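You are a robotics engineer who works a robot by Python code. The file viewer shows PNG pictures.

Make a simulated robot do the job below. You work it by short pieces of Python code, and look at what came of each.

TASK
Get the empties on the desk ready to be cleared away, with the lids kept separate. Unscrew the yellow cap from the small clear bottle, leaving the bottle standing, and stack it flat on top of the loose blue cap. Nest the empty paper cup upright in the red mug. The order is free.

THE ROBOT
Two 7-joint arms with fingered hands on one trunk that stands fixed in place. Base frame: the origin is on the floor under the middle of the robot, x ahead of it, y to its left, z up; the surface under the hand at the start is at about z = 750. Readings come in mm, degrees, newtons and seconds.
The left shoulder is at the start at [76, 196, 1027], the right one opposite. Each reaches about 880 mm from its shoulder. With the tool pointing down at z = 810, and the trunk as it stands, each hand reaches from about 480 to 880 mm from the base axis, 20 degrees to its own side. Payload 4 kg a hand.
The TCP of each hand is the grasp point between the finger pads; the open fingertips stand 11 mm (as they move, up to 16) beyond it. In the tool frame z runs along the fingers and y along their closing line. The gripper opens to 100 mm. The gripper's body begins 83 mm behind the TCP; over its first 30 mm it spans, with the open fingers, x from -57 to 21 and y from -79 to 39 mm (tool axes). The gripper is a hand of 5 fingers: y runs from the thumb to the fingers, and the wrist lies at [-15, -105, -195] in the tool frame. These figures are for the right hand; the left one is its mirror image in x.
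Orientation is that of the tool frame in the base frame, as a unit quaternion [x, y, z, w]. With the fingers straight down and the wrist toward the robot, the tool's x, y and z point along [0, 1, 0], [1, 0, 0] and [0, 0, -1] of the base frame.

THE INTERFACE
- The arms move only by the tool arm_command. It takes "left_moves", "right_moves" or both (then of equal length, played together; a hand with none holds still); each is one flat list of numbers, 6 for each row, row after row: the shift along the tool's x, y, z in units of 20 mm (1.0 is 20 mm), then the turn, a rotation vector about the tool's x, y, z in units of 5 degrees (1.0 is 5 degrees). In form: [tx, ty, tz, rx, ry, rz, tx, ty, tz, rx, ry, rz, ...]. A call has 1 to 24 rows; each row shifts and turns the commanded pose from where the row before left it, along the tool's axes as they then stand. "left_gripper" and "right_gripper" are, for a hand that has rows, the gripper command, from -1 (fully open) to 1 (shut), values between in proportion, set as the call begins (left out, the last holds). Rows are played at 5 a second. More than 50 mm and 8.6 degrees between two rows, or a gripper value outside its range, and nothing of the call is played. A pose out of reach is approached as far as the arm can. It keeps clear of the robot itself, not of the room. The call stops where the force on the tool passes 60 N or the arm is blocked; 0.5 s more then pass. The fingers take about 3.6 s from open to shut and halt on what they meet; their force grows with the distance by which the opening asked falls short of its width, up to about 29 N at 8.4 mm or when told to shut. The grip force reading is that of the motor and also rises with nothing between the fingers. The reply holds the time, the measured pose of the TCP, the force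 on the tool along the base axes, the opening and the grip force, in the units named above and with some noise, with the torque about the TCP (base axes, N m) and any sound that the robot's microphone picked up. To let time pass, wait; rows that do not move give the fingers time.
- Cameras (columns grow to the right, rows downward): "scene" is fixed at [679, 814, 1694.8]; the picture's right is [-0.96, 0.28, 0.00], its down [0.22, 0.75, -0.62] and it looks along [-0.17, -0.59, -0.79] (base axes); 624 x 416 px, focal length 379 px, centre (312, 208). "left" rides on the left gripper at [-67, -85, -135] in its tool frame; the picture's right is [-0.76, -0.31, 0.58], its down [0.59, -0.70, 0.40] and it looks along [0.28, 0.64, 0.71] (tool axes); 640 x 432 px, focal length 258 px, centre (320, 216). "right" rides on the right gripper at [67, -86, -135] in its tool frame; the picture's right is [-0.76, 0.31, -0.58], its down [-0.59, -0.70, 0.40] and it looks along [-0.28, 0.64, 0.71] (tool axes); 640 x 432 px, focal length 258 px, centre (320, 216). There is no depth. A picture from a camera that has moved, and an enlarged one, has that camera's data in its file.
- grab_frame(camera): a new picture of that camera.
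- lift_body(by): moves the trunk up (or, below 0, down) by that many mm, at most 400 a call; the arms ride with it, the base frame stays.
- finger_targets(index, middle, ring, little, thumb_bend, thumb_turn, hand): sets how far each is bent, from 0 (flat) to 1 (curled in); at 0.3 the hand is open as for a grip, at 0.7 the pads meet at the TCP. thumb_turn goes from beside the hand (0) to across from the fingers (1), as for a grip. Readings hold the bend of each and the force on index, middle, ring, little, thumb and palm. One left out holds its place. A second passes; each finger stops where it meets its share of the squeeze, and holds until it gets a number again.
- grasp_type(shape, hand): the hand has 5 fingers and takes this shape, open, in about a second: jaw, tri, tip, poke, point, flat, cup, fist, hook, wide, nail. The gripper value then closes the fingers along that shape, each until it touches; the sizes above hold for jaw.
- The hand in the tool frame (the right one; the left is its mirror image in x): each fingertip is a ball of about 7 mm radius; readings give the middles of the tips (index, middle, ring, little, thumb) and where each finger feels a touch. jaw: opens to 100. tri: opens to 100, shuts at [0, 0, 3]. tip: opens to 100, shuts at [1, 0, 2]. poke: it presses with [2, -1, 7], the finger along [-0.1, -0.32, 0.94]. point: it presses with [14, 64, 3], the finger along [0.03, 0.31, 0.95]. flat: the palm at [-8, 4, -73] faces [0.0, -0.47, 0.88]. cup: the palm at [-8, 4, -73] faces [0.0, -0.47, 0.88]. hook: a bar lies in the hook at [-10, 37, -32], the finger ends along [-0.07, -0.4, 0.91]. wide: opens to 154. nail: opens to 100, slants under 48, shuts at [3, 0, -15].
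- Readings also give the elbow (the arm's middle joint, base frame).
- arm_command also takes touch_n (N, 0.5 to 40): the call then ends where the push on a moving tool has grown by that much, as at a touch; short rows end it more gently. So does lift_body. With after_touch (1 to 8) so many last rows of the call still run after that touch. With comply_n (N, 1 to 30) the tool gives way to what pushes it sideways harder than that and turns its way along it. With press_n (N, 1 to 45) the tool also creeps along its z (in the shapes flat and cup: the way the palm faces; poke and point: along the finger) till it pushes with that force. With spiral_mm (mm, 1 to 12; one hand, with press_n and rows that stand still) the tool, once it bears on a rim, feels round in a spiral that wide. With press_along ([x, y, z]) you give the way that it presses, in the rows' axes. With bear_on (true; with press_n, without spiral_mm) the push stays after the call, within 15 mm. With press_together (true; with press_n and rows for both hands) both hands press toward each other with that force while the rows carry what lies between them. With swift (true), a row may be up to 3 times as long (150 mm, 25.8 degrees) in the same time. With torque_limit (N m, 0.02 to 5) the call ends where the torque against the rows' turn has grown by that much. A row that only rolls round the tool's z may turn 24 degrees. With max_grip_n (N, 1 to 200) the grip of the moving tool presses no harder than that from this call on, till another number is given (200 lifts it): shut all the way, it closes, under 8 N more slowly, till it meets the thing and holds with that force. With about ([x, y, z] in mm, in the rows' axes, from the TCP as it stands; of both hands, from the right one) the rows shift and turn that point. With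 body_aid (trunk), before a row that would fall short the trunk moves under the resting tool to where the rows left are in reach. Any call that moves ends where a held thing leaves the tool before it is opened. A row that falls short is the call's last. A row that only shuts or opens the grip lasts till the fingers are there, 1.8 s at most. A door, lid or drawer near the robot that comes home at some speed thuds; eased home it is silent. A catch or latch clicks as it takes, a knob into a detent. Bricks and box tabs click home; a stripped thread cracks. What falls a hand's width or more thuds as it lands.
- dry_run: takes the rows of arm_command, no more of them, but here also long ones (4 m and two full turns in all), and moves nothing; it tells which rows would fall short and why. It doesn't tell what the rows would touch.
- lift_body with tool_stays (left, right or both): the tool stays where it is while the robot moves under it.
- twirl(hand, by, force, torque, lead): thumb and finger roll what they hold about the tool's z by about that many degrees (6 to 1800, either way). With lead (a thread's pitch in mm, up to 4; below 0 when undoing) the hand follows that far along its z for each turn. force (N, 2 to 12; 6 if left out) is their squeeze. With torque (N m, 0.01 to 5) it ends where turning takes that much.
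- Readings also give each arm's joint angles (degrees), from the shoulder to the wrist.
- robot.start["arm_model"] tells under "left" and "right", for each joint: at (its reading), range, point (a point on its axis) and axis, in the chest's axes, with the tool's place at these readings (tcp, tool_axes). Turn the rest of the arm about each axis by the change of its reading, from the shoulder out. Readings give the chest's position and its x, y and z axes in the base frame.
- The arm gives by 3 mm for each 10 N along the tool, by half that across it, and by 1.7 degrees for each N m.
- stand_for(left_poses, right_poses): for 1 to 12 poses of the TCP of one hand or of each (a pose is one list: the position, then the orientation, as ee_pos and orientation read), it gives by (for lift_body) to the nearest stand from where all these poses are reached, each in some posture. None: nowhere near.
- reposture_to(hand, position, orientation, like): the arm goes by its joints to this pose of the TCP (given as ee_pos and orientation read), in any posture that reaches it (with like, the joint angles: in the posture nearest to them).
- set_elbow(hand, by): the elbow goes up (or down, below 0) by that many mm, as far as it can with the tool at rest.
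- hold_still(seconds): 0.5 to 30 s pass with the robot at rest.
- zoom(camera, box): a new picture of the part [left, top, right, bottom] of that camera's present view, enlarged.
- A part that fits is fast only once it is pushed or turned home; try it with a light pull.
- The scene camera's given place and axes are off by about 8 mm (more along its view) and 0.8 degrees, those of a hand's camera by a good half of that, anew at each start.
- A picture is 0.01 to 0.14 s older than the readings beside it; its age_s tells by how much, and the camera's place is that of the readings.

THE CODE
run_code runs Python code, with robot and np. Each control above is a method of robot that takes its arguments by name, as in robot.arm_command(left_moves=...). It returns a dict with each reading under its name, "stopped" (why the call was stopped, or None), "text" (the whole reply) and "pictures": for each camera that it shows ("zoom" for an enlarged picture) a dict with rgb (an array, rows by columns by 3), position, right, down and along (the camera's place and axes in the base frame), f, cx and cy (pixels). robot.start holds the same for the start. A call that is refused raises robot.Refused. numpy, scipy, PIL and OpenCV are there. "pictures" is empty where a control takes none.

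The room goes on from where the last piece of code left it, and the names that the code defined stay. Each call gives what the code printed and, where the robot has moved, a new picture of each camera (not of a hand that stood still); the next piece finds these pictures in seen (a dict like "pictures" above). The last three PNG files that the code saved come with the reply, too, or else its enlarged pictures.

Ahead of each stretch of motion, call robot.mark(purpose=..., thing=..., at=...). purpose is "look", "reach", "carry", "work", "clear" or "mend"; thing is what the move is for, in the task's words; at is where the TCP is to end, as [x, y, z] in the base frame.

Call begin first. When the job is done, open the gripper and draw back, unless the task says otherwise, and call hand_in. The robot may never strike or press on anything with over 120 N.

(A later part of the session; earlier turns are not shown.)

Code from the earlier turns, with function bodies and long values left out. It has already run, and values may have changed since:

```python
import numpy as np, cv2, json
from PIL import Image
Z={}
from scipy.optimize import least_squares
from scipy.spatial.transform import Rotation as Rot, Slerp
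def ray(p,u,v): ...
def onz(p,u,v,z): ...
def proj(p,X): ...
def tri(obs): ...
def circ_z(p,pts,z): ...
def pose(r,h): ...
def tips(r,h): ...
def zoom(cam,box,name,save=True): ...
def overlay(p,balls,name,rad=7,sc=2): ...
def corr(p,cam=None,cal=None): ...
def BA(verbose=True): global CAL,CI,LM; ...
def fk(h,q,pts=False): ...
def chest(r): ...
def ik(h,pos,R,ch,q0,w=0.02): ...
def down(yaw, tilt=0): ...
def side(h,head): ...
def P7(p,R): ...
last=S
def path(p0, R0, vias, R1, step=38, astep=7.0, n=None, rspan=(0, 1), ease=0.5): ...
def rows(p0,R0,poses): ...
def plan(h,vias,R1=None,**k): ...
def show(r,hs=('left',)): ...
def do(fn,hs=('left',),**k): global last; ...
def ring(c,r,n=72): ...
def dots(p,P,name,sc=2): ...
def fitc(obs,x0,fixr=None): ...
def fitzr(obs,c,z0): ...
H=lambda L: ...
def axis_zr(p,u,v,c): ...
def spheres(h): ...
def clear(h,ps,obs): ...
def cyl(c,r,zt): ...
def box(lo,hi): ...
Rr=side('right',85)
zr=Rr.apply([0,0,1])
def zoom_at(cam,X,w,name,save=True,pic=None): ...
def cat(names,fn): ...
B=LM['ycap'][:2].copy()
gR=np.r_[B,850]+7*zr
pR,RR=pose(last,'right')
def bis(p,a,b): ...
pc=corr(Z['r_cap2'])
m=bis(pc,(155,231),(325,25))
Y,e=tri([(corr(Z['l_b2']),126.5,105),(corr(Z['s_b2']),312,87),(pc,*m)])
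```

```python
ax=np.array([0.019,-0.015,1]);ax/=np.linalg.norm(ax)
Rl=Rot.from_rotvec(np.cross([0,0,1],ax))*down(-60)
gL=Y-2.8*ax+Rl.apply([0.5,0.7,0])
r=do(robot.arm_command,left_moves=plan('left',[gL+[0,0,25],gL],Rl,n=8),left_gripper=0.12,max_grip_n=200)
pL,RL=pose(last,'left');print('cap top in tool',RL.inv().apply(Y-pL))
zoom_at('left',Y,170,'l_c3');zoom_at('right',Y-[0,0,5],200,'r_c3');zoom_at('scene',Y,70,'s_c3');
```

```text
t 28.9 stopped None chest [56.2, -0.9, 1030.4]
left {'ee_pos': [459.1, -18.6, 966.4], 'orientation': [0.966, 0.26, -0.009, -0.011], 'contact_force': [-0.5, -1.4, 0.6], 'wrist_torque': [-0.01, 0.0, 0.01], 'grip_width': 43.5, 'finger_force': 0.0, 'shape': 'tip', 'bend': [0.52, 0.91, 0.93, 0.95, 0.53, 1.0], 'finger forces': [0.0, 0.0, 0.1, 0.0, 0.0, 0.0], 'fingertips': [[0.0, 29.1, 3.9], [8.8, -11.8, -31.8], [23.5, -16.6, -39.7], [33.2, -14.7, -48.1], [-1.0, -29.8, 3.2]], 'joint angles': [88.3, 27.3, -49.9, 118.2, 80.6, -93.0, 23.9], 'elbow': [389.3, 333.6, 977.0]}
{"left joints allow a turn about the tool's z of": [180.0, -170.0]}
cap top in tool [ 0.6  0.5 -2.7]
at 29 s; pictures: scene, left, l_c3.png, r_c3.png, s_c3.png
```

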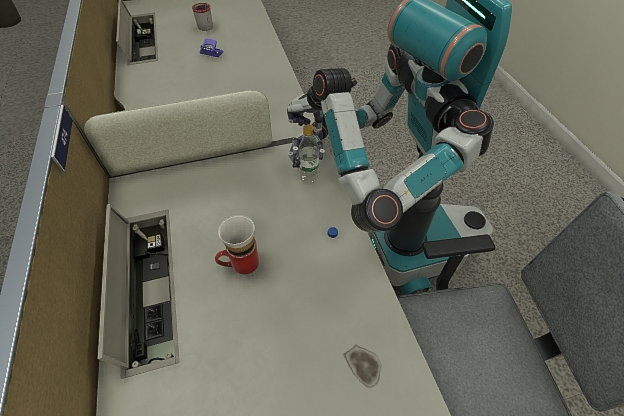

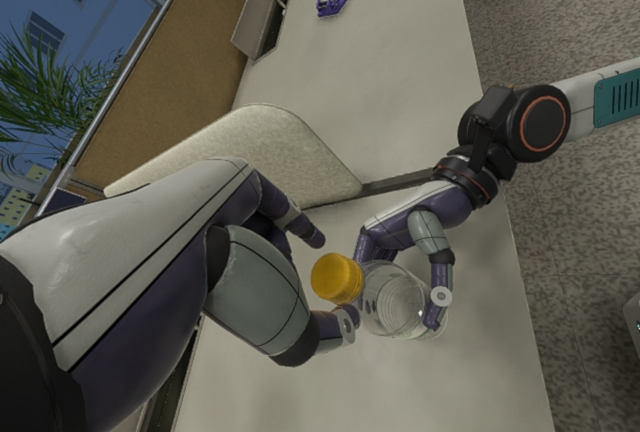

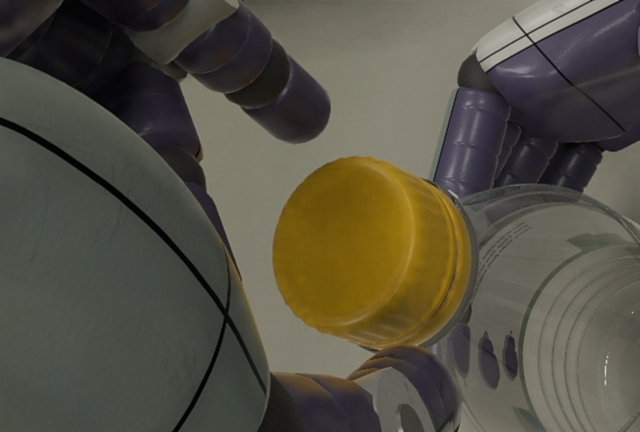

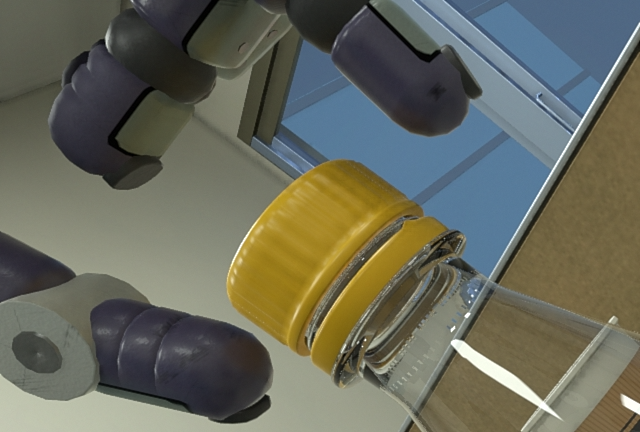

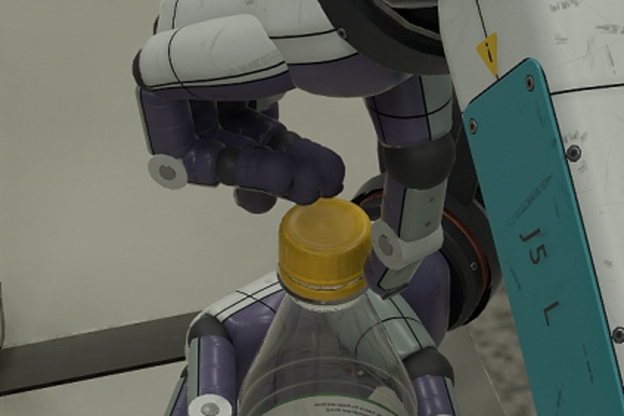

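```python
pc=corr(Z['r_c3']);m=bis(pc,(228,292),(338,160))
Y2,e=tri([(corr(Z['l_c3']),338,242),(corr(Z['s_c3']),325,223),(pc,*m)]);print(Y2,e,RL.inv().apply(Y2-pL))
assert np.abs(RL.inv().apply(Y2-pL)[:2]).max()<2
robot.mark(purpose="work",thing="yellow cap",at=[460,-19,972])
r=do(robot.twirl,hs=('left','right'),hand='left',by=-120,force=8,torque=1.0,lead=-3)
print([l for l in r['text'].split('\n') if not l.startswith(('left_','right_'))])
zoom_at('left',Y,170,'l_c4');zoom_at('right',Y-[0,0,5],200,'r_c4');zoom_at('scene',[*B,870],130,'s_c4');
```

```text
[456.9 -14.9 967.6] [np.float64(0.06116654307205373), np.float64(0.19534852600839356), np.float64(0.2495612815008034)] [-0.  -4.3 -1.1]
Traceback (most recent call last):
  File "code34", line 4, in <module>
    assert np.abs(RL.inv().apply(Y2-pL)[:2]).max()<2
           ^^^^^^^^^^^^^^^^^^^^^^^^^^^^^^^^^^^^^^^^^
AssertionError
at 29 s; pictures: none, as the robot has not moved
```

```python
show(last,('right',))
zoom_at('left',[*B,850],170,'l_b4');zoom_at('right',Y2-[0,0,5],200,'r_c4');zoom_at('scene',[*B,870],130,'s_b4');
for n in ['l_b4','r_c4','s_b4']: print(n,proj(corr(Z[n]),Y2))
```

```text
t 28.9 stopped None chest [56.2, -0.9, 1030.4]
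right {'ee_pos': [461.2, -8.6, 851.3], 'orientation': [0.523, 0.477, 0.521, -0.477], 'contact_force': [-0.1, -1.4, 1.6], 'wrist_torque': [-0.03, 0.07, 0.0], 'grip_width': 54.2, 'finger_force': 14.0, 'shape': 'jaw', 'bend': [0.49, 0.5, 0.49, 0.42, 0.48, 1.0], 'finger forces': [8.1, 4.1, 1.9, 0.0, 14.0, 0.0], 'fingertips': [[6.2, 32.3, 4.0], [-11.1, 32.0, 3.7], [-26.7, 34.7, 0.5], [-42.5, 43.6, -16.0], [-1.4, -36.7, 3.1]], 'joint angles': [5.7, 23.0, -13.7, 132.2, 59.3, -34.3, 59.7], 'elbow': [77.3, -322.1, 709.3], 'mean force': [0.14, -0.07, 0.03], 'touch': [[7.7, 28.0, -12.9], [-10.1, 28.5, 0.1], [-26.4, 29.0, -0.4], None, [-1.0, -33.2, 0.6]]}
{'arm_model': {'left': {'at': [91.88, 62.4, -25.23, 103.14, 74.51, -115.17, 25.81], 'range': [[-66.0, 170.0], [-23.0, 147.0], [-147.0, 147.0], [2.0, 144.0], [-164.0, 164.0], [-115.0, 115.0], [-172.0, 172.0]], 'point': [[19.5, 125.1, 0.3], [19.5, 196.0, 0.3], [67.1, 287.3, 1.9], [188.9, 494.2, 33.5], [228.7, 479.1, 130.4], [278.9, 394.2, 322.0], [319.6, 394.2, 285.0]], 'axis': [[0.0, -1.0, -0.0001], [-0.0333, -0.0001, 0.9994], [-0.463, -0.8862, -0.0156], [0.8154, -0.419, -0.3994], [-0.2331, 0.394, -0.8891], [-0.2929, -0.9002, -0.3222], [-0.7402, 0.0002, 0.6724]], 'slides': [False, False, False, False, False, False, False], 'tcp': [418.6, 379.2, 150.0], 'tool_axes': [[0.0001, 1.0, -0.0001], [0.9825, 0.0, 0.1865], [0.1865, -0.0002, -0.9825]]}, 'right': {'at': [115.07, 4.31, -44.94, 66.32, 48.01, -115.17, 42.79], 'range': [[-66.0, 170.0], [-23.0, 147.0], [-147.0, 147.0], [2.0, 144.0], [-164.0, 164.0], [-115.0, 115.0], [-172.0, 172.0]], 'point': [[19.5, -125.4, 0.2], [19.5, -196.3, 0.2], [112.4, -204.1, 43.8], [321.7, -200.7, 165.6], [363.3, -149.1, 248.1], [391.7, -16.6, 415.6], [432.4, -16.6, 378.6]], 'axis': [[0.0, -1.0, -0.0001], [0.4242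, 0.0001, -0.9056], [0.903, -0.0752, 0.423], [-0.3478, -0.7059, 0.6171], [0.1317, 0.6148, 0.7776], [0.4572, -0.7337, 0.5027], [0.74, 0.0004, -0.6726]], 'slides': [False, False, False, False, False, False, False], 'tcp': [531.3, -1.5, 243.6], 'tool_axes': [[-0.0005, 1.0, 0.0001], [0.9825, 0.0005, 0.1863], [0.1863, 0.0002, -0.9825]]}}, "left joints allow a turn about the tool's z of": [180.0, -170.0], 'stopped in row 11 (left hand)': "the force on the tool changed by as much as was asked; the commanded pose now lies on the row's line, as far along as the tool got", "right joints allow a turn about the tool's z of": [120.0, -10.0]}
l_b4 [[ 82.5 117.7]]
r_c4 [[292.9 198.1]]
s_b4 [[318.7  91.7]]
at 29 s; pictures: l_b4.png, r_c4.png, s_b4.png
```

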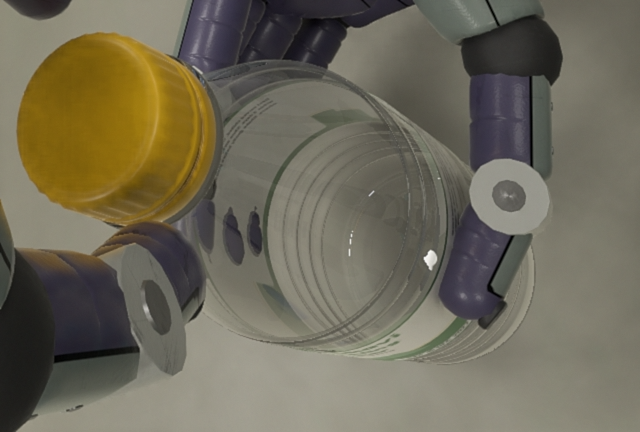

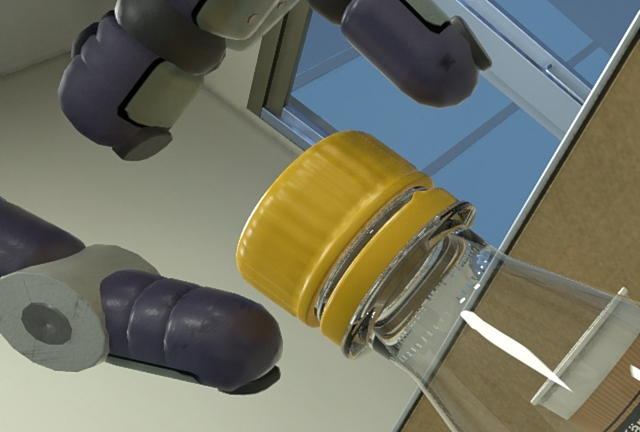

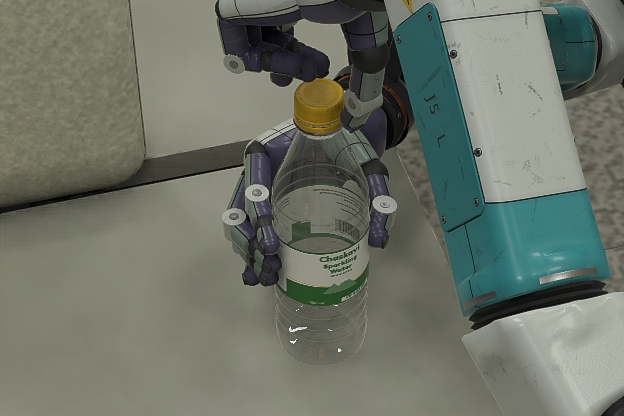

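```python
last.pop('arm_model',None)
Y=Y2;Rl=down(-60);gL=Y-[0,0,2.8]+Rl.apply([0.4,0.3,0])
r=do(robot.arm_command,left_moves=plan('left',[gL],Rl,n=2),left_gripper=0.26)
pL,RL=pose(last,'left');print('cap top in tool',RL.inv().apply(Y-pL))
robot.mark(purpose="work",thing="yellow cap",at=[457,-15,970])
r=do(robot.twirl,hs=('left','right'),hand='left',by=-120,force=8,torque=1.0,lead=-3)
print([l for l in r['text'].split('\n') if not l.startswith(('left_','right_'))])
zoom_at('left',Y,170,'l_c5');zoom_at('right',Y-[0,0,5],200,'r_c5');zoom_at('scene',[*B,870],130,'s_c5');
```

```text
t 29.8 stopped None chest [56.3, -0.9, 1030.4]
left {'ee_pos': [458.6, -14.7, 965.1], 'orientation': [0.965, 0.261, 0.003, -0.003], 'contact_force': [-0.1, 0.4, 0.4], 'wrist_torque': [-0.01, 0.01, -0.04], 'grip_width': 38.1, 'finger_force': 0.0, 'shape': 'tip', 'bend': [0.55, 0.91, 0.94, 0.96, 0.56, 1.0], 'finger forces': [0.1, 0.1, 0.0, 0.1, 0.1, 0.1], 'fingertips': [[0.1, 25.4, 4.3], [8.8, -11.8, -31.8], [23.5, -16.6, -39.7], [33.5, -15.6, -48.7], [-0.3, -26.3, 3.0]], 'joint angles': [87.6, 28.4, -49.6, 120.1, 79.3, -92.2, 23.8], 'elbow': [384.4, 336.6, 976.5]}
{"left joints allow a turn about the tool's z of": [180.0, -170.0]}
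cap top in tool [-1.5 -0.7 -2.5]
t 43.6 stopped the grip shut on nothing chest [55.9, -1.0, 1030.8]
left {'ee_pos': [456.1, -13.5, 964.8], 'orientation': [0.479, 0.878, 0.001, -0.002], 'contact_force': [-0.8, 2.4, 0.7], 'mean force': [-1.53, 1.2, -0.02], 'wrist_torque': [0.0, 0.01, -0.02], 'grip_width': 0.1, 'finger_force': 7.8, 'shape': 'tip', 'bend': [0.74, 1.0, 1.0, 1.0, 0.64, 1.0], 'finger forces': [0.1, 0.1, 0.0, 0.0, 0.1, 0.0], 'fingertips': [[-3.3, -0.8, -0.8], [8.0, -15.8, -45.8], [23.7, -20.4, -53.6], [32.4, -17.0, -61.9], [1.7, -12.3, 0.8]], 'joint angles': [125.9, 15.6, -90.1, 115.7, 86.4, -110.1, 127.8], 'elbow': [382.9, 259.9, 1170.9]}
right {'ee_pos': [459.7, -10.2, 852.3], 'orientation': [0.522, 0.475, 0.523, -0.478], 'contact_force': [-0.1, -3.4, 4.3], 'mean force': [1.79, -1.04, 3.45], 'wrist_torque': [0.05, 0.17, 0.05], 'grip_width': 52.9, 'finger_force': 13.9, 'shape': 'jaw', 'bend': [0.5, 0.52, 0.51, 0.31, 0.47, 1.0], 'finger forces': [8.7, 2.5, 2.1, 0.0, 11.9, 0.1], 'fingertips': [[6.2, 31.6, 4.1], [-11.1, 30.3, 2.5], [-26.8, 32.2, -0.2], [-41.9, 52.9, -19.7], [-0.3, -35.2, 2.8]], 'touch': [[6.7, 27.8, -17.5], [-10.7, 27.2, -1.7], [-26.7, 25.8, -0.4], None, [0.2, -32.4, -2.2]], 'joint angles': [5.6, 23.1, -13.5, 132.2, 59.7, -34.0, 59.7], 'elbow': [77.1, -325.3, 707.4]}
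{'fingers rolled': -83.0, 'strokes': 2}
['time_s: 43.6', 'trunk travel left (down, up): [-228.0, 519.0]', 'chest position: [55.9, -1.0, 1030.8]', 'chest axes: [[0.9825, 0.0, -0.1862], [0.0, 1.0, 0.0002], [0.1862, -0.0002, 0.9825]]', 'fingers rolled: -83.0', 'strokes: 2', 'stopped: the grip shut on nothing']
at 44 s; pictures: scene, left, l_c5.png, r_c5.png, s_c5.png
```

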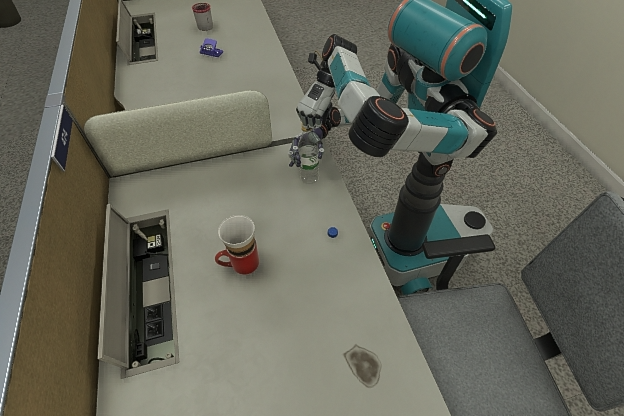

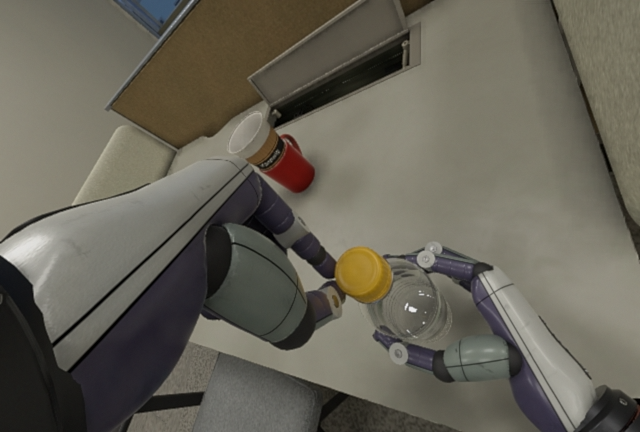

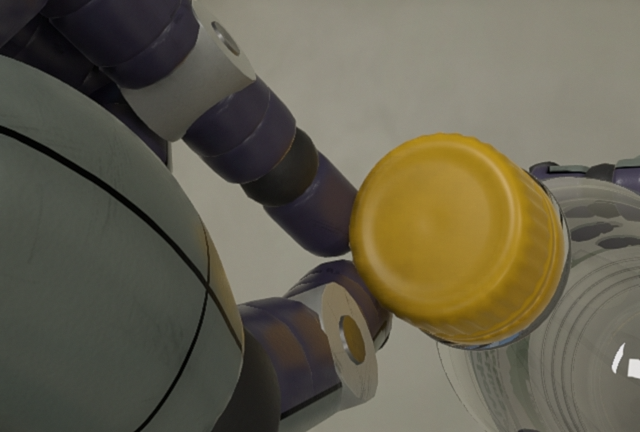

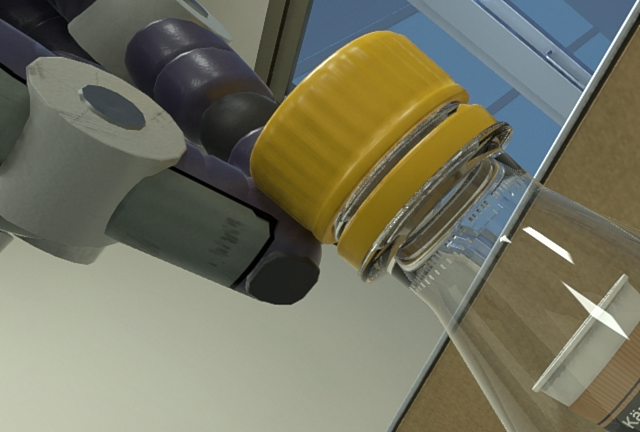

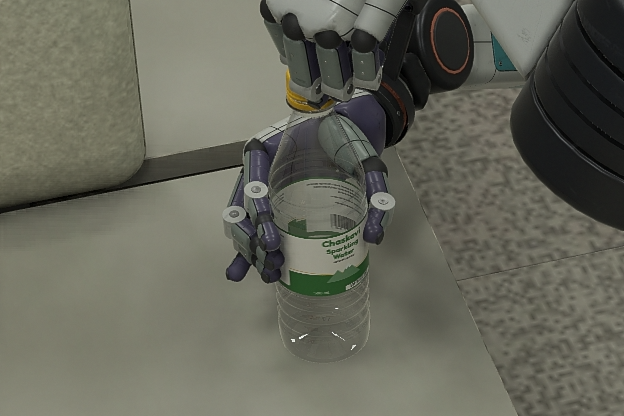

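```python
pc=corr(Z['r_c5']);m=bis(pc,(251,172),(378,31))
Y3,e=tri([(corr(Z['l_c5']),432,218),(pc,*m)]);pL,RL=pose(last,'left');print(Y3,e,RL.inv().apply(Y3-pL))
zoom_at('left',[*B,800],170,'l_b6');zoom_at('right',[*B,770],200,'r_b6');zoom_at('right',Y3-[0,0,10],130,'r_c6');
print('bottom',circ_z(corr(Z['s_c5']),[(283,337),(300,355),(325,361),(350,354),(367,334)],755))
```

```text
[456.5 -36.1 968.4] [np.float64(0.25292594171604016), np.float64(0.2529259417160808)] [-19.3 -11.9  -3.7]
bottom (array([454.1, -14.7,  30.1]), np.float64(0.31800352109029006))
at 44 s; pictures: l_b6.png, r_b6.png, r_c6.png
```

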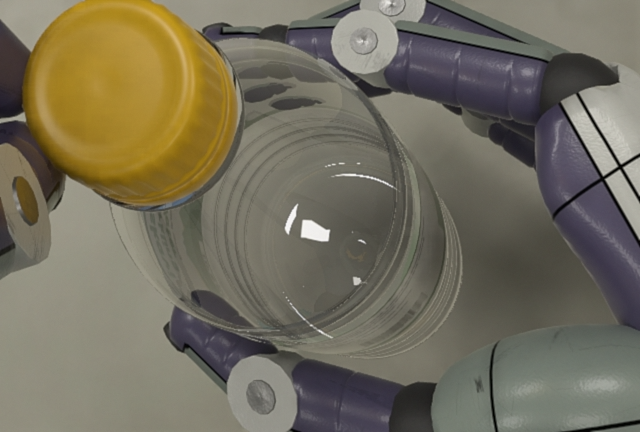

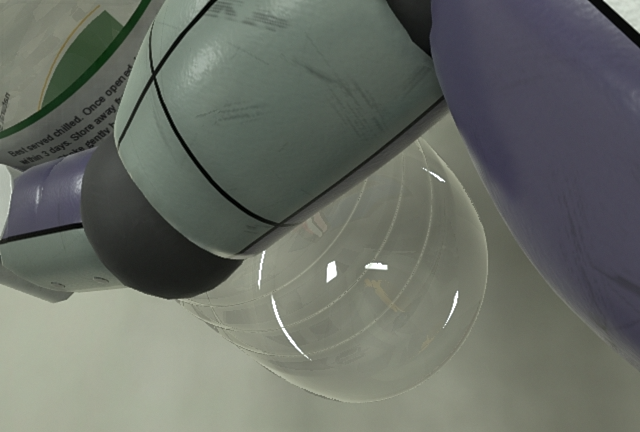

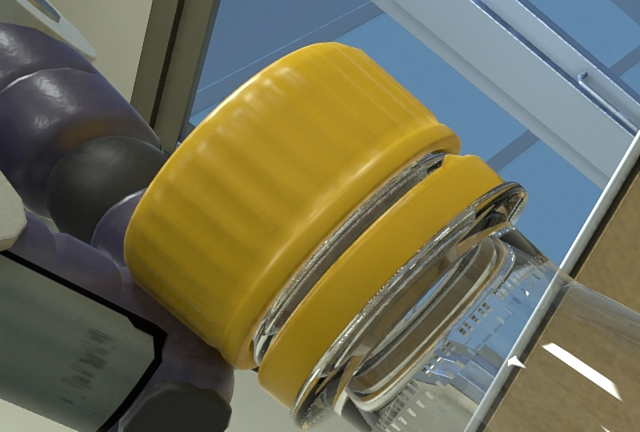

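```python
robot.mark(purpose="mend",thing="yellow cap",at=[455,-14,993])
pL,RL=pose(last,'left')
r=do(robot.arm_command,left_moves=plan('left',[pL+[0,5,8],[455,-13,993]],down(10),n=3))
r=do(robot.grasp_type,hs=('left','right'),shape='tri',hand='left')
zoom_at('left',Y3,150,'l_c7');zoom_at('right',Y3-[0,0,5],200,'r_c7');zoom_at('scene',[*B,870],130,'s_c7');
```

```text
t 45.0 stopped stopped in row 3 (left hand): the held thing left the tool; the commanded pose is now the measured one chest [56.6, 0.2, 1028.7]
left {'ee_pos': [453.4, -11.9, 988.6], 'orientation': [0.621, 0.784, 0.003, 0.002], 'contact_force': [0.1, -0.1, 0.9], 'wrist_torque': [0.02, 0.0, -0.01], 'grip_width': 1.3, 'finger_force': 28.0, 'shape': 'tip', 'bend': [0.84, 1.0, 1.0, 1.0, 0.79, 1.0], 'finger forces': [0.0, 0.1, 0.1, 0.1, 0.0, 0.0], 'fingertips': [[-6.7, -21.2, -13.3], [8.4, -14.2, -48.2], [22.9, -18.4, -55.7], [33.0, -17.3, -62.5], [2.5, 6.4, -7.3]], 'joint angles': [133.1, 21.8, -92.1, 120.1, 85.9, -96.8, 109.0], 'elbow': [353.8, 294.2, 1201.8]}
{"left joints allow a turn about the tool's z of": [250.0, -100.0], 'stopped in row 3 (left hand)': 'the held thing left the tool; the commanded pose is now the measured one'}
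t 45.9 stopped None chest [56.6, 0.2, 1028.8]
left {'ee_pos': [453.4, -12.0, 988.5], 'orientation': [0.621, 0.784, 0.003, 0.002], 'contact_force': [-1.2, -0.2, 0.1], 'wrist_torque': [0.0, 0.01, 0.0], 'grip_width': 93.6, 'finger_force': 0.1, 'shape': 'tri', 'bend': [0.33, 0.36, 0.95, 0.97, 0.3, 1.0], 'finger forces': [0.2, 0.1, 0.0, 0.0, 0.0, 0.0], 'fingertips': [[-9.2, 51.9, -0.2], [10.7, 50.2, 3.4], [24.8, -18.0, -42.9], [33.5, -16.0, -50.7], [3.5, -56.5, 3.1]], 'joint angles': [133.1, 21.7, -92.1, 120.1, 85.9, -96.8, 109.1], 'elbow': [353.8, 294.2, 1201.8]}
right {'ee_pos': [459.9, -7.7, 852.3], 'orientation': [0.521, 0.477, 0.522, -0.477], 'contact_force': [-0.6, 1.2, 3.2], 'wrist_torque': [-0.04, 0.06, -0.04], 'grip_width': 52.3, 'finger_force': 14.7, 'shape': 'jaw', 'bend': [0.51, 0.52, 0.51, 0.31, 0.47, 1.0], 'finger forces': [7.6, 2.6, 1.9, 0.0, 12.4, 0.0], 'fingertips': [[6.5, 31.3, 4.1], [-9.3, 30.4, 3.3], [-26.6, 32.4, -0.4], [-41.9, 52.9, -19.7], [-0.1, -33.8, 3.4]], 'touch': [[7.0, 28.3, -15.2], [-10.7, 27.5, -1.9], [-27.0, 26.6, -1.1], None, [0.7, -31.7, -2.7]], 'joint angles': [5.8, 22.7, -13.6, 132.4, 59.0, -34.4, 60.0], 'elbow': [76.5, -319.2, 705.6]}
at 46 s; pictures: scene, left, l_c7.png, r_c7.png, s_c7.png
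```

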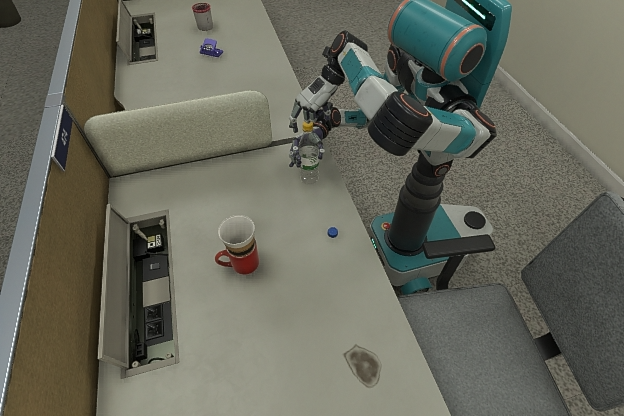

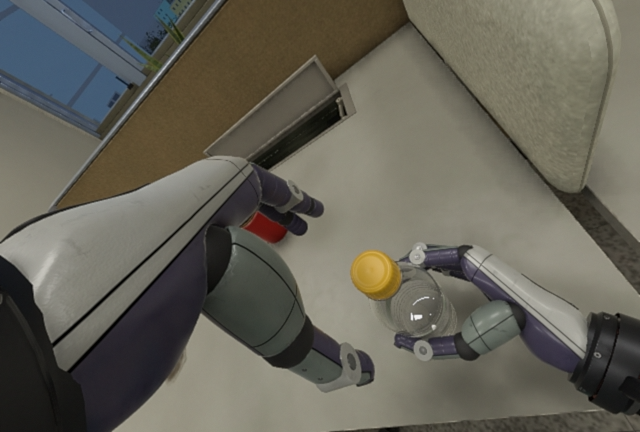

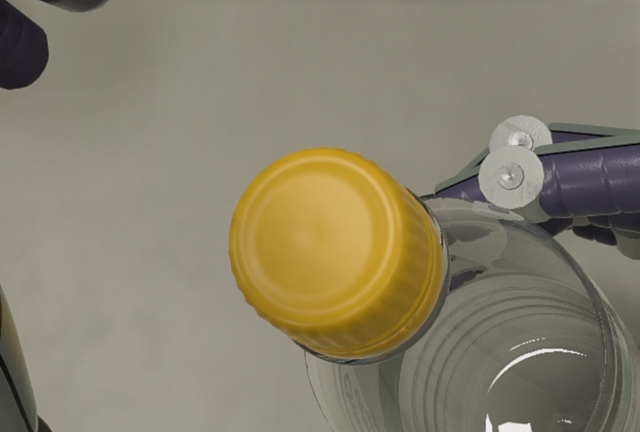

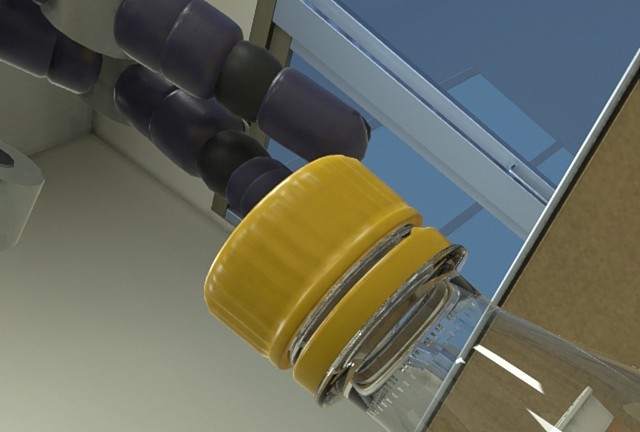

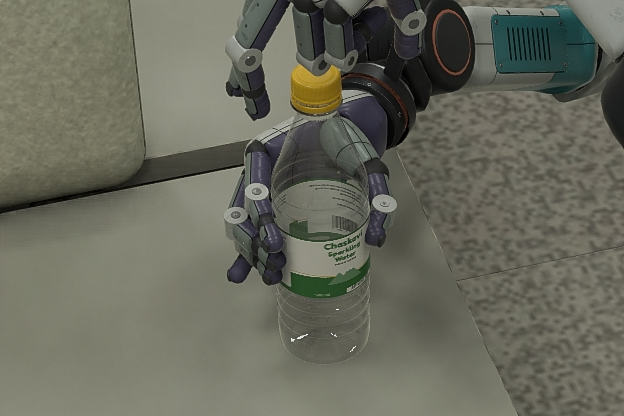

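```python
def mask(p,col='y'):
    hsv=cv2.cvtColor(np.ascontiguousarray(p['rgb']).astype(np.uint8),cv2.COLOR_RGB2HSV)
    if col=='y': m=(hsv[...,0]>=14)&(hsv[...,0]<=28)&(hsv[...,1]>150)&(hsv[...,2]>55)
    else: m=(hsv[...,0]>=100)&(hsv[...,0]<=117)&(hsv[...,1]>120)&(hsv[...,2]>30)
    m=cv2.morphologyEx(m.astype(np.uint8),cv2.MORPH_OPEN,np.ones((7,7),np.uint8))
    n,lab,st,ce=cv2.connectedComponentsWithStats(m);o=np.argsort(-st[1:,4])+1
    return [cv2.convexHull(np.argwhere(lab==i)[:,::-1].astype(np.int32))[:,0]+0.5 for i in o[:2]]
TH=np.linspace(0,2*np.pi,48,endpoint=False);DIRS=np.stack([np.cos(TH),np.sin(TH)])
def solid(top,tilt,prof):
    a=np.array([tilt[0],tilt[1],1.]);a/=np.linalg.norm(a);R=Rot.from_rotvec(np.cross([0,0,1],a))
    return np.array(top)+R.apply(np.vstack([ring([0,0,-d],r,48) for d,r in prof]))
CAP=[(0,13.3),(0.5,14.3),(1.6,14.9),(11.5,15.3),(12.5,15.6),(13.3,15.3)]
RING=[(15.4,15.3),(19.4,15.4)]
def sres(p,hull,P): 
    d=(P.mean(0)-p['position'])@p['along'];return ((proj(p,P)@DIRS).max(0)-(hull@DIRS).max(0))*d/p['f']
def fit_onbottle(ln,rn,x0):
    pl_,pr_=corr(Z[ln]),corr(Z[rn]);hl=mask(Z[ln])[0];hr=mask(Z[rn])
    def f(x):
        C=solid(x[:3],x[3:5],CAP);G=solid(x[:3],x[3:5],[(d+x[5],r) for d,r in RING])
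        return np.concatenate([sres(pl_,hl,np.vstack([C,G])),sres(pr_,np.vstack(hr),np.vstack([C,G]))])
    r=least_squares(f,[*x0,0,0,0],loss='cauchy',f_scale=0.3,x_scale=[1,1,1,.03,.03,1]);return np.round(r.x,3).tolist(),round(np.median(np.abs(r.fun)),2)
for ln,rn,x0 in [('l_cap1','r_cap1',LM['ycap']),('l_c3','r_c3',Y2),('l_c5','r_c6',Y3),('l_c7','r_c7',[456,-30,968])]: print(fit_onbottle(ln,rn,x0))
pc=corr(Z['r_c7']);m=bis(pc,(205,295),(335,155))
Y4,e=tri([(corr(Z['l_c7']),312,234),(pc,*m)]);print(Y4,e)
def rect(p,c,up=(0,0,1),half=25,sc=12):
    p=corr(p);c=np.array(c,float);d=c-p['position'];up=np.array(up,float);rt=np.cross(d,up);rt/=np.linalg.norm(rt)
    g=(np.arange(2*half*sc)+.5)/sc-half;X=c+g[None,:,None]*rt-g[:,None,None]*up
    uv=proj(p,X.reshape(-1,3)).reshape(len(g),len(g),2).astype(np.float32)-0.5
    return cv2.remap(np.ascontiguousarray(p['rgb']),uv[...,0],uv[...,1],cv2.INTER_CUBIC)
Image.fromarray(np.hstack([rect(Z['r_c3'],Y2-[0,0,12]),rect(Z['r_c7'],Y4-[0,-.9,12],(0.01,-.075,.997))])).save('o1.png')
```

```text
([458.998, -14.561, 966.9, -0.002, -0.004, -2.059], np.float64(0.17))
([456.531, -15.763, 966.645, -0.041, -0.028, -2.304], np.float64(0.22))
([456.261, -36.727, 967.802, -0.018, -0.164, -1.333], np.float64(0.22))
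([454.079, -33.676, 968.374, -0.062, -0.112, -0.544], np.float64(0.27))
[454.  -32.9 968.2] [np.float64(1.0683555281414328), np.float64(1.0683555281414805)]
at 46 s; pictures: o1.png
```

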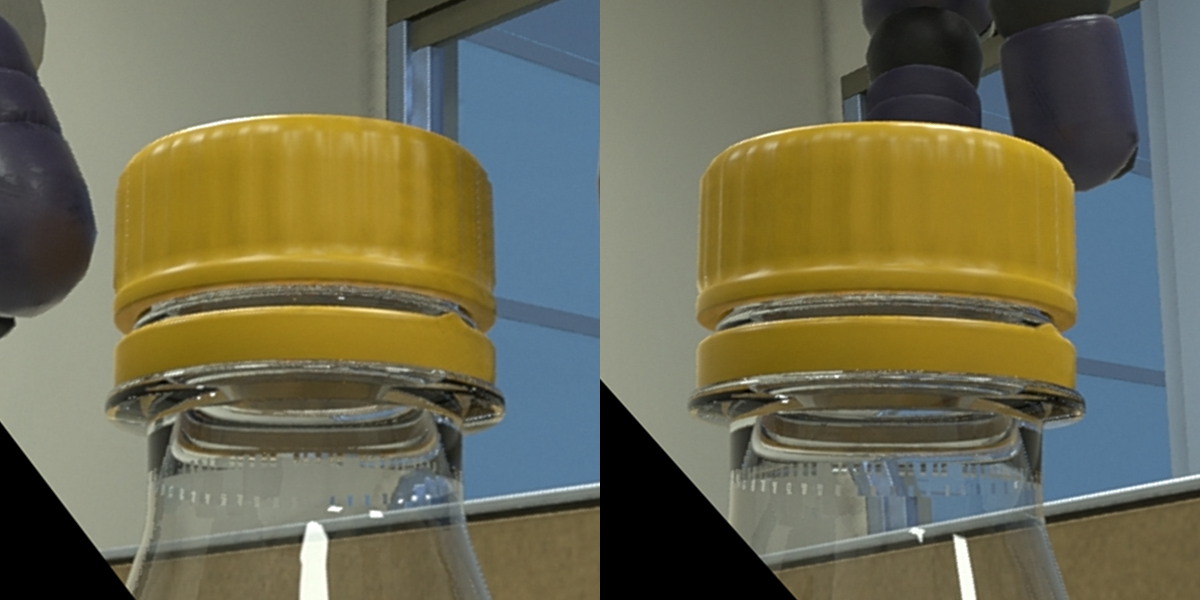

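```python
pR,RR=pose(last,'right');piv=np.array([454,-41,750.]);dR=Rot.from_euler('x',-4.7,degrees=True)
gR=piv+dR.apply(pR-piv)+[0,0,0.5];Rr=dR*RR
robot.mark(purpose="mend",thing="small clear bottle",at=[float(round(a)) for a in gR])
r=do(robot.arm_command,hs=('right',),right_moves=plan('right',[gR],Rr,n=4)+[0]*12,max_grip_n=18,press_n=8,press_along=[float(a) for a in Rr.inv().apply([0,0,-1])],bear_on=True)
def meas(x0,tag,save=True):
    zoom_at('left',np.array(x0)-[0,0,5],150,'l_'+tag,save);zoom_at('right',np.array(x0)-[0,0,8],200,'r_'+tag,save)
    f=fit_onbottle('l_'+tag,'r_'+tag,x0);print('fit',f);return np.array(f[0][:3])
RING=[(13.6,15.3),(17.4,15.4)]
Y5=meas([454,-15,967],'c8');zoom_at('scene',[*B,870],130,'s_c8');
```

```text
t 47.5 stopped None chest [56.4, 0.2, 1028.8]
right {'ee_pos': [459.4, 1.0, 847.8], 'orientation': [0.538, 0.497, 0.506, -0.455], 'contact_force': [0.4, 1.0, 5.9], 'mean force': [0.69, 1.64, 6.2], 'still pressing with': 8, 'wrist_torque': [-0.09, -0.03, -0.01], 'grip_width': 51.5, 'finger_force': 18.0, 'shape': 'jaw', 'bend': [0.51, 0.52, 0.51, 0.34, 0.48, 1.0], 'finger forces': [9.7, 3.0, 2.2, 0.0, 14.8, 0.0], 'fingertips': [[6.5, 31.3, 4.1], [-10.2, 28.7, 3.5], [-26.6, 32.4, -0.4], [-43.1, 52.0, -20.6], [1.1, -35.2, 3.0]], 'touch': [[7.5, 27.9, -15.3], [-10.7, 27.4, -3.0], [-26.3, 26.9, -1.1], None, [1.3, -31.3, -3.2]], 'joint angles': [7.1, 21.4, -14.3, 133.5, 53.0, -39.0, 62.1], 'elbow': [83.1, -315.4, 703.2]}
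{"right joints allow a turn about the tool's z of": [120.0, -20.0]}
fit ([454.559, -14.627, 966.511, -0.048, -0.043, -0.097], np.float64(0.25))
at 48 s; pictures: scene, right, l_c8.png, r_c8.png, s_c8.png
```

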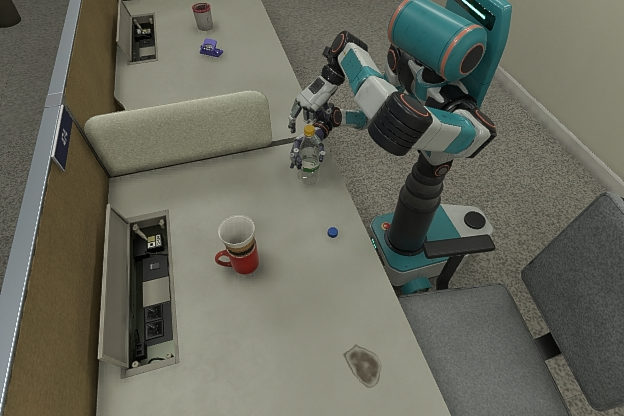

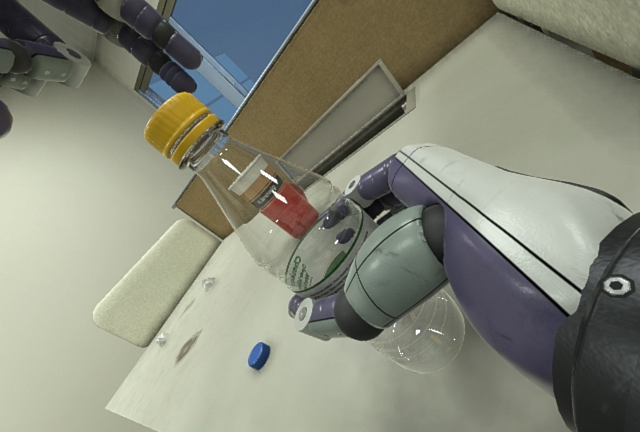

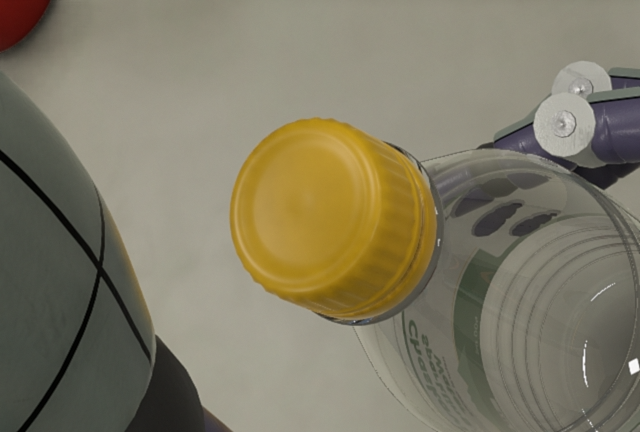

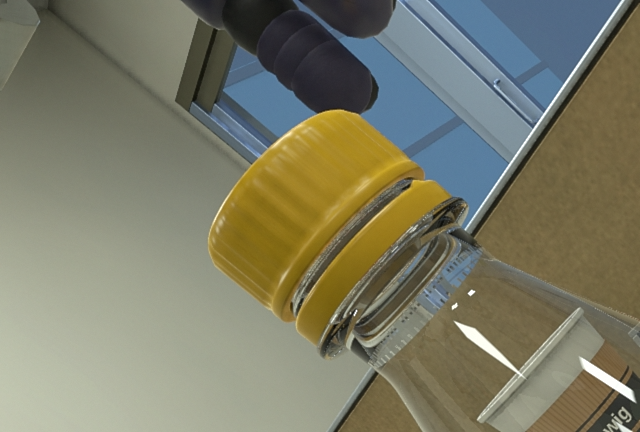

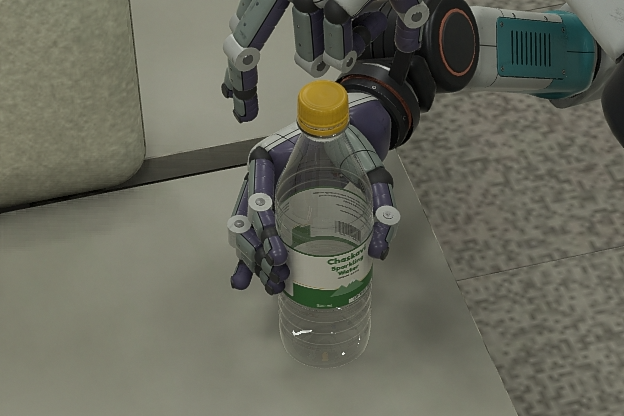

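```python
Y=np.array([454.6,-14.6,967.2])
def yaw_of(R):
    y=R.apply([0,1,0]);return np.degrees(np.arctan2(y[1],y[0]))
pL,RL=pose(last,'left');print(yaw_of(RL))
roll=lambda L:[float(x) for a in L for x in (0,0,0,0,0,a/5)]
back=[10,16,20,20,20,18,14]
Rm=RL*Rot.from_euler('z',sum(back),degrees=True);Rl=down(-132)
gL=Y-[0,0,2.8]-Rl.apply([0,0.8,0])
mv=roll(back)+rows(pL,Rm,path(pL,Rm,[gL],Rl,astep=8.4))
t=robot.dry_run(left_moves=mv+roll([-20]*7))['text'];print(len(mv)//6,t[:200])
assert t.startswith('every')
robot.mark(purpose="reach",thing="yellow cap",at=[float(round(a)) for a in gL])
r=do(robot.arm_command,hs=('left','right'),left_moves=mv,left_gripper=0.14)
pL,RL=pose(last,'left');Y6=meas(Y,'c9');print('cap in tool',RL.inv().apply(Y6-pL),yaw_of(RL));zoom_at('scene',Y,70,'s_c9');
```

```text
13.234963908986648
11 every row is in reach
left fingertips at the last pose, as now bent (base frame): [[513.0, -16.0, 965.0], [512.0, 2.0, 962.0], [438.0, 6.0, 1006.0], [436.0, 16.0, 1013.0], [399.0, -22.0, 963.0]]
t 50.2 stopped None chest [55.3, -0.4, 1030.2]
left {'ee_pos': [456.2, -15.0, 965.8], 'orientation': [0.933, -0.361, -0.002, 0.0], 'contact_force': [0.5, -0.2, -0.5], 'wrist_torque': [-0.01, 0.0, -0.01], 'grip_width': 41.7, 'finger_force': 0.1, 'shape': 'tri', 'bend': [0.52, 0.53, 0.94, 0.96, 0.53, 1.0], 'finger forces': [0.0, 0.1, 0.0, 0.0, 0.0, 0.0], 'fingertips': [[-8.4, 28.1, 4.1], [8.5, 29.4, 4.0], [23.5, -16.9, -40.8], [33.4, -15.9, -48.9], [0.4, -29.8, 3.3]], 'joint angles': [103.5, 25.3, -71.4, 92.1, 126.4, -91.5, -58.1], 'elbow': [397.9, 317.7, 1052.7]}
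right {'ee_pos': [459.4, 0.6, 847.7], 'orientation': [0.538, 0.496, 0.506, -0.455], 'contact_force': [0.4, -0.1, 7.9], 'still pressing with': 8, 'wrist_torque': [-0.04, -0.01, 0.02], 'grip_width': 51.1, 'finger_force': 17.9, 'shape': 'jaw', 'bend': [0.51, 0.52, 0.51, 0.34, 0.48, 1.0], 'finger forces': [9.9, 3.5, 2.3, 0.1, 15.4, 0.1], 'fingertips': [[6.5, 31.3, 4.1], [-9.8, 29.4, 2.1], [-26.6, 32.4, -0.4], [-43.1, 52.0, -20.6], [1.1, -35.2, 3.0]], 'touch': [[7.3, 27.8, -15.1], [-10.2, 27.2, -3.0], [-27.2, 27.0, -2.4], None, [1.3, -32.0, -3.9]], 'joint angles': [6.9, 21.5, -14.4, 133.4, 53.2, -38.7, 61.9], 'elbow': [86.7, -316.4, 703.9]}
{"left joints allow a turn about the tool's z of": [110.0, -250.0]}
fit ([455.991, -13.648, 967.232, -0.038, -0.038, 0.21], np.float64(0.16))
cap in tool [-1.1 -0.9 -1.4] -132.3051362778061
at 50 s; pictures: scene, left, l_c9.png, r_c9.png, s_c9.png
```

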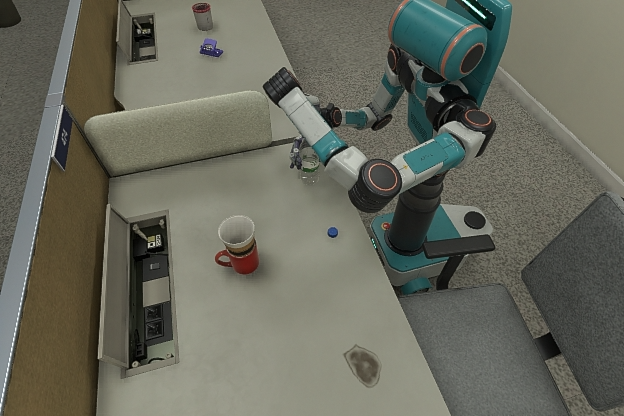

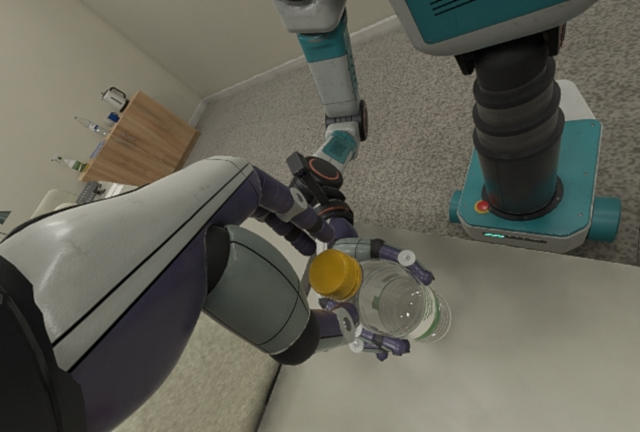

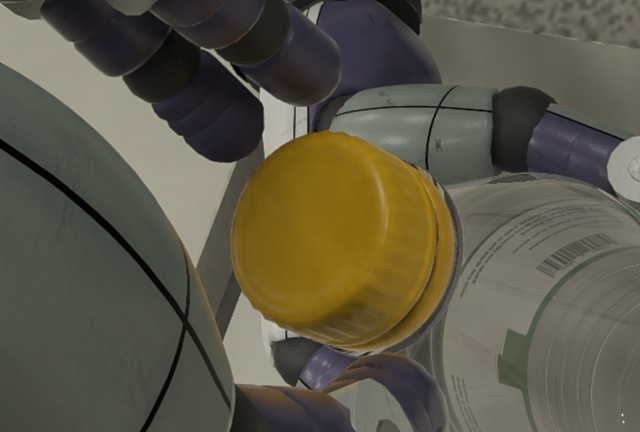

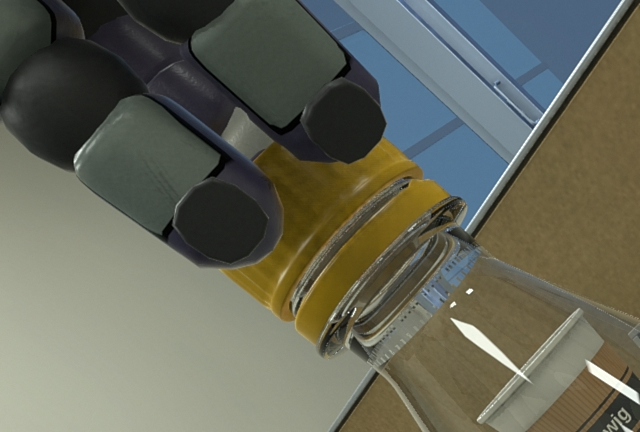

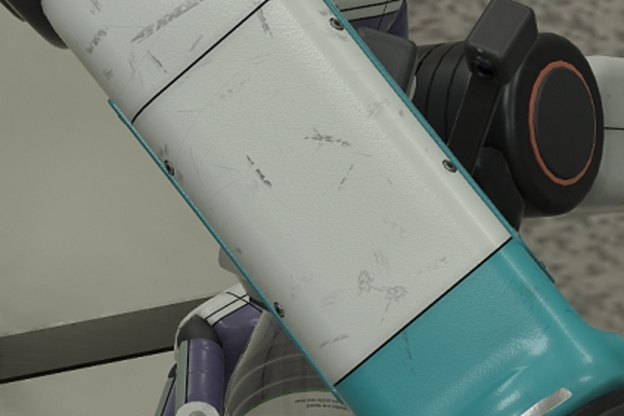

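```python
r=do(robot.arm_command,hs=('left','right'),left_moves=[-0.02,0,0.06,0,0,0]+[0]*30,left_gripper=1)
pL,RL=pose(last,'left');Y6=meas(Y,'c10');print('cap in tool',RL.inv().apply(Y6-pL),yaw_of(RL))
```

```text
t 51.8 stopped None chest [55.4, -0.3, 1030.2]
left {'ee_pos': [455.0, -14.6, 964.3], 'orientation': [0.934, -0.358, -0.003, 0.0], 'contact_force': [-0.1, -1.5, 0.9], 'mean force': [-0.53, -0.33, 0.25], 'wrist_torque': [-0.08, 0.01, 0.0], 'grip_width': 20.0, 'finger_force': 20.3, 'shape': 'tri', 'bend': [0.61, 0.63, 0.97, 0.99, 0.59, 1.0], 'finger forces': [11.3, 11.6, 0.1, 0.0, 19.9, 0.0], 'fingertips': [[-8.0, 16.2, 4.6], [7.3, 16.5, 4.1], [22.8, -18.4, -46.3], [31.8, -17.1, -54.1], [-0.2, -21.6, 2.4]], 'touch': [[-6.6, 13.2, 3.1], [5.6, 13.5, 3.5], None, None, [-0.5, -16.8, 1.8]], 'joint angles': [103.4, 25.4, -71.4, 92.3, 126.3, -91.3, -57.8], 'elbow': [396.8, 316.6, 1052.1]}
right {'ee_pos': [459.5, 0.9, 847.7], 'orientation': [0.539, 0.496, 0.506, -0.456], 'contact_force': [-0.1, 0.1, 7.9], 'mean force': [0.33, 0.83, 8.36], 'still pressing with': 8, 'wrist_torque': [-0.1, 0.01, -0.03], 'grip_width': 51.2, 'finger_force': 17.6, 'shape': 'jaw', 'bend': [0.51, 0.52, 0.51, 0.34, 0.48, 1.0], 'finger forces': [10.0, 3.3, 2.2, 0.1, 15.7, 0.1], 'fingertips': [[6.5, 31.3, 4.1], [-9.8, 28.7, 3.3], [-26.6, 32.4, -0.4], [-43.1, 52.0, -20.6], [1.1, -35.2, 3.0]], 'touch': [[7.1, 27.8, -14.9], [-10.0, 26.8, -2.1], [-27.3, 26.5, -0.9], None, [1.0, -32.4, -3.3]], 'joint angles': [7.0, 21.4, -14.4, 133.4, 53.1, -38.7, 61.9], 'elbow': [82.9, -317.2, 705.1]}
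{"left joints allow a turn about the tool's z of": [110.0, -250.0]}
fit ([455.663, -13.402, 967.369, -0.034, -0.042, 0.491], np.float64(0.19))
cap in tool [-0.3 -1.3 -3.1] -131.94307663695005
at 52 s; pictures: scene, left, l_c10.png, r_c10.png
```

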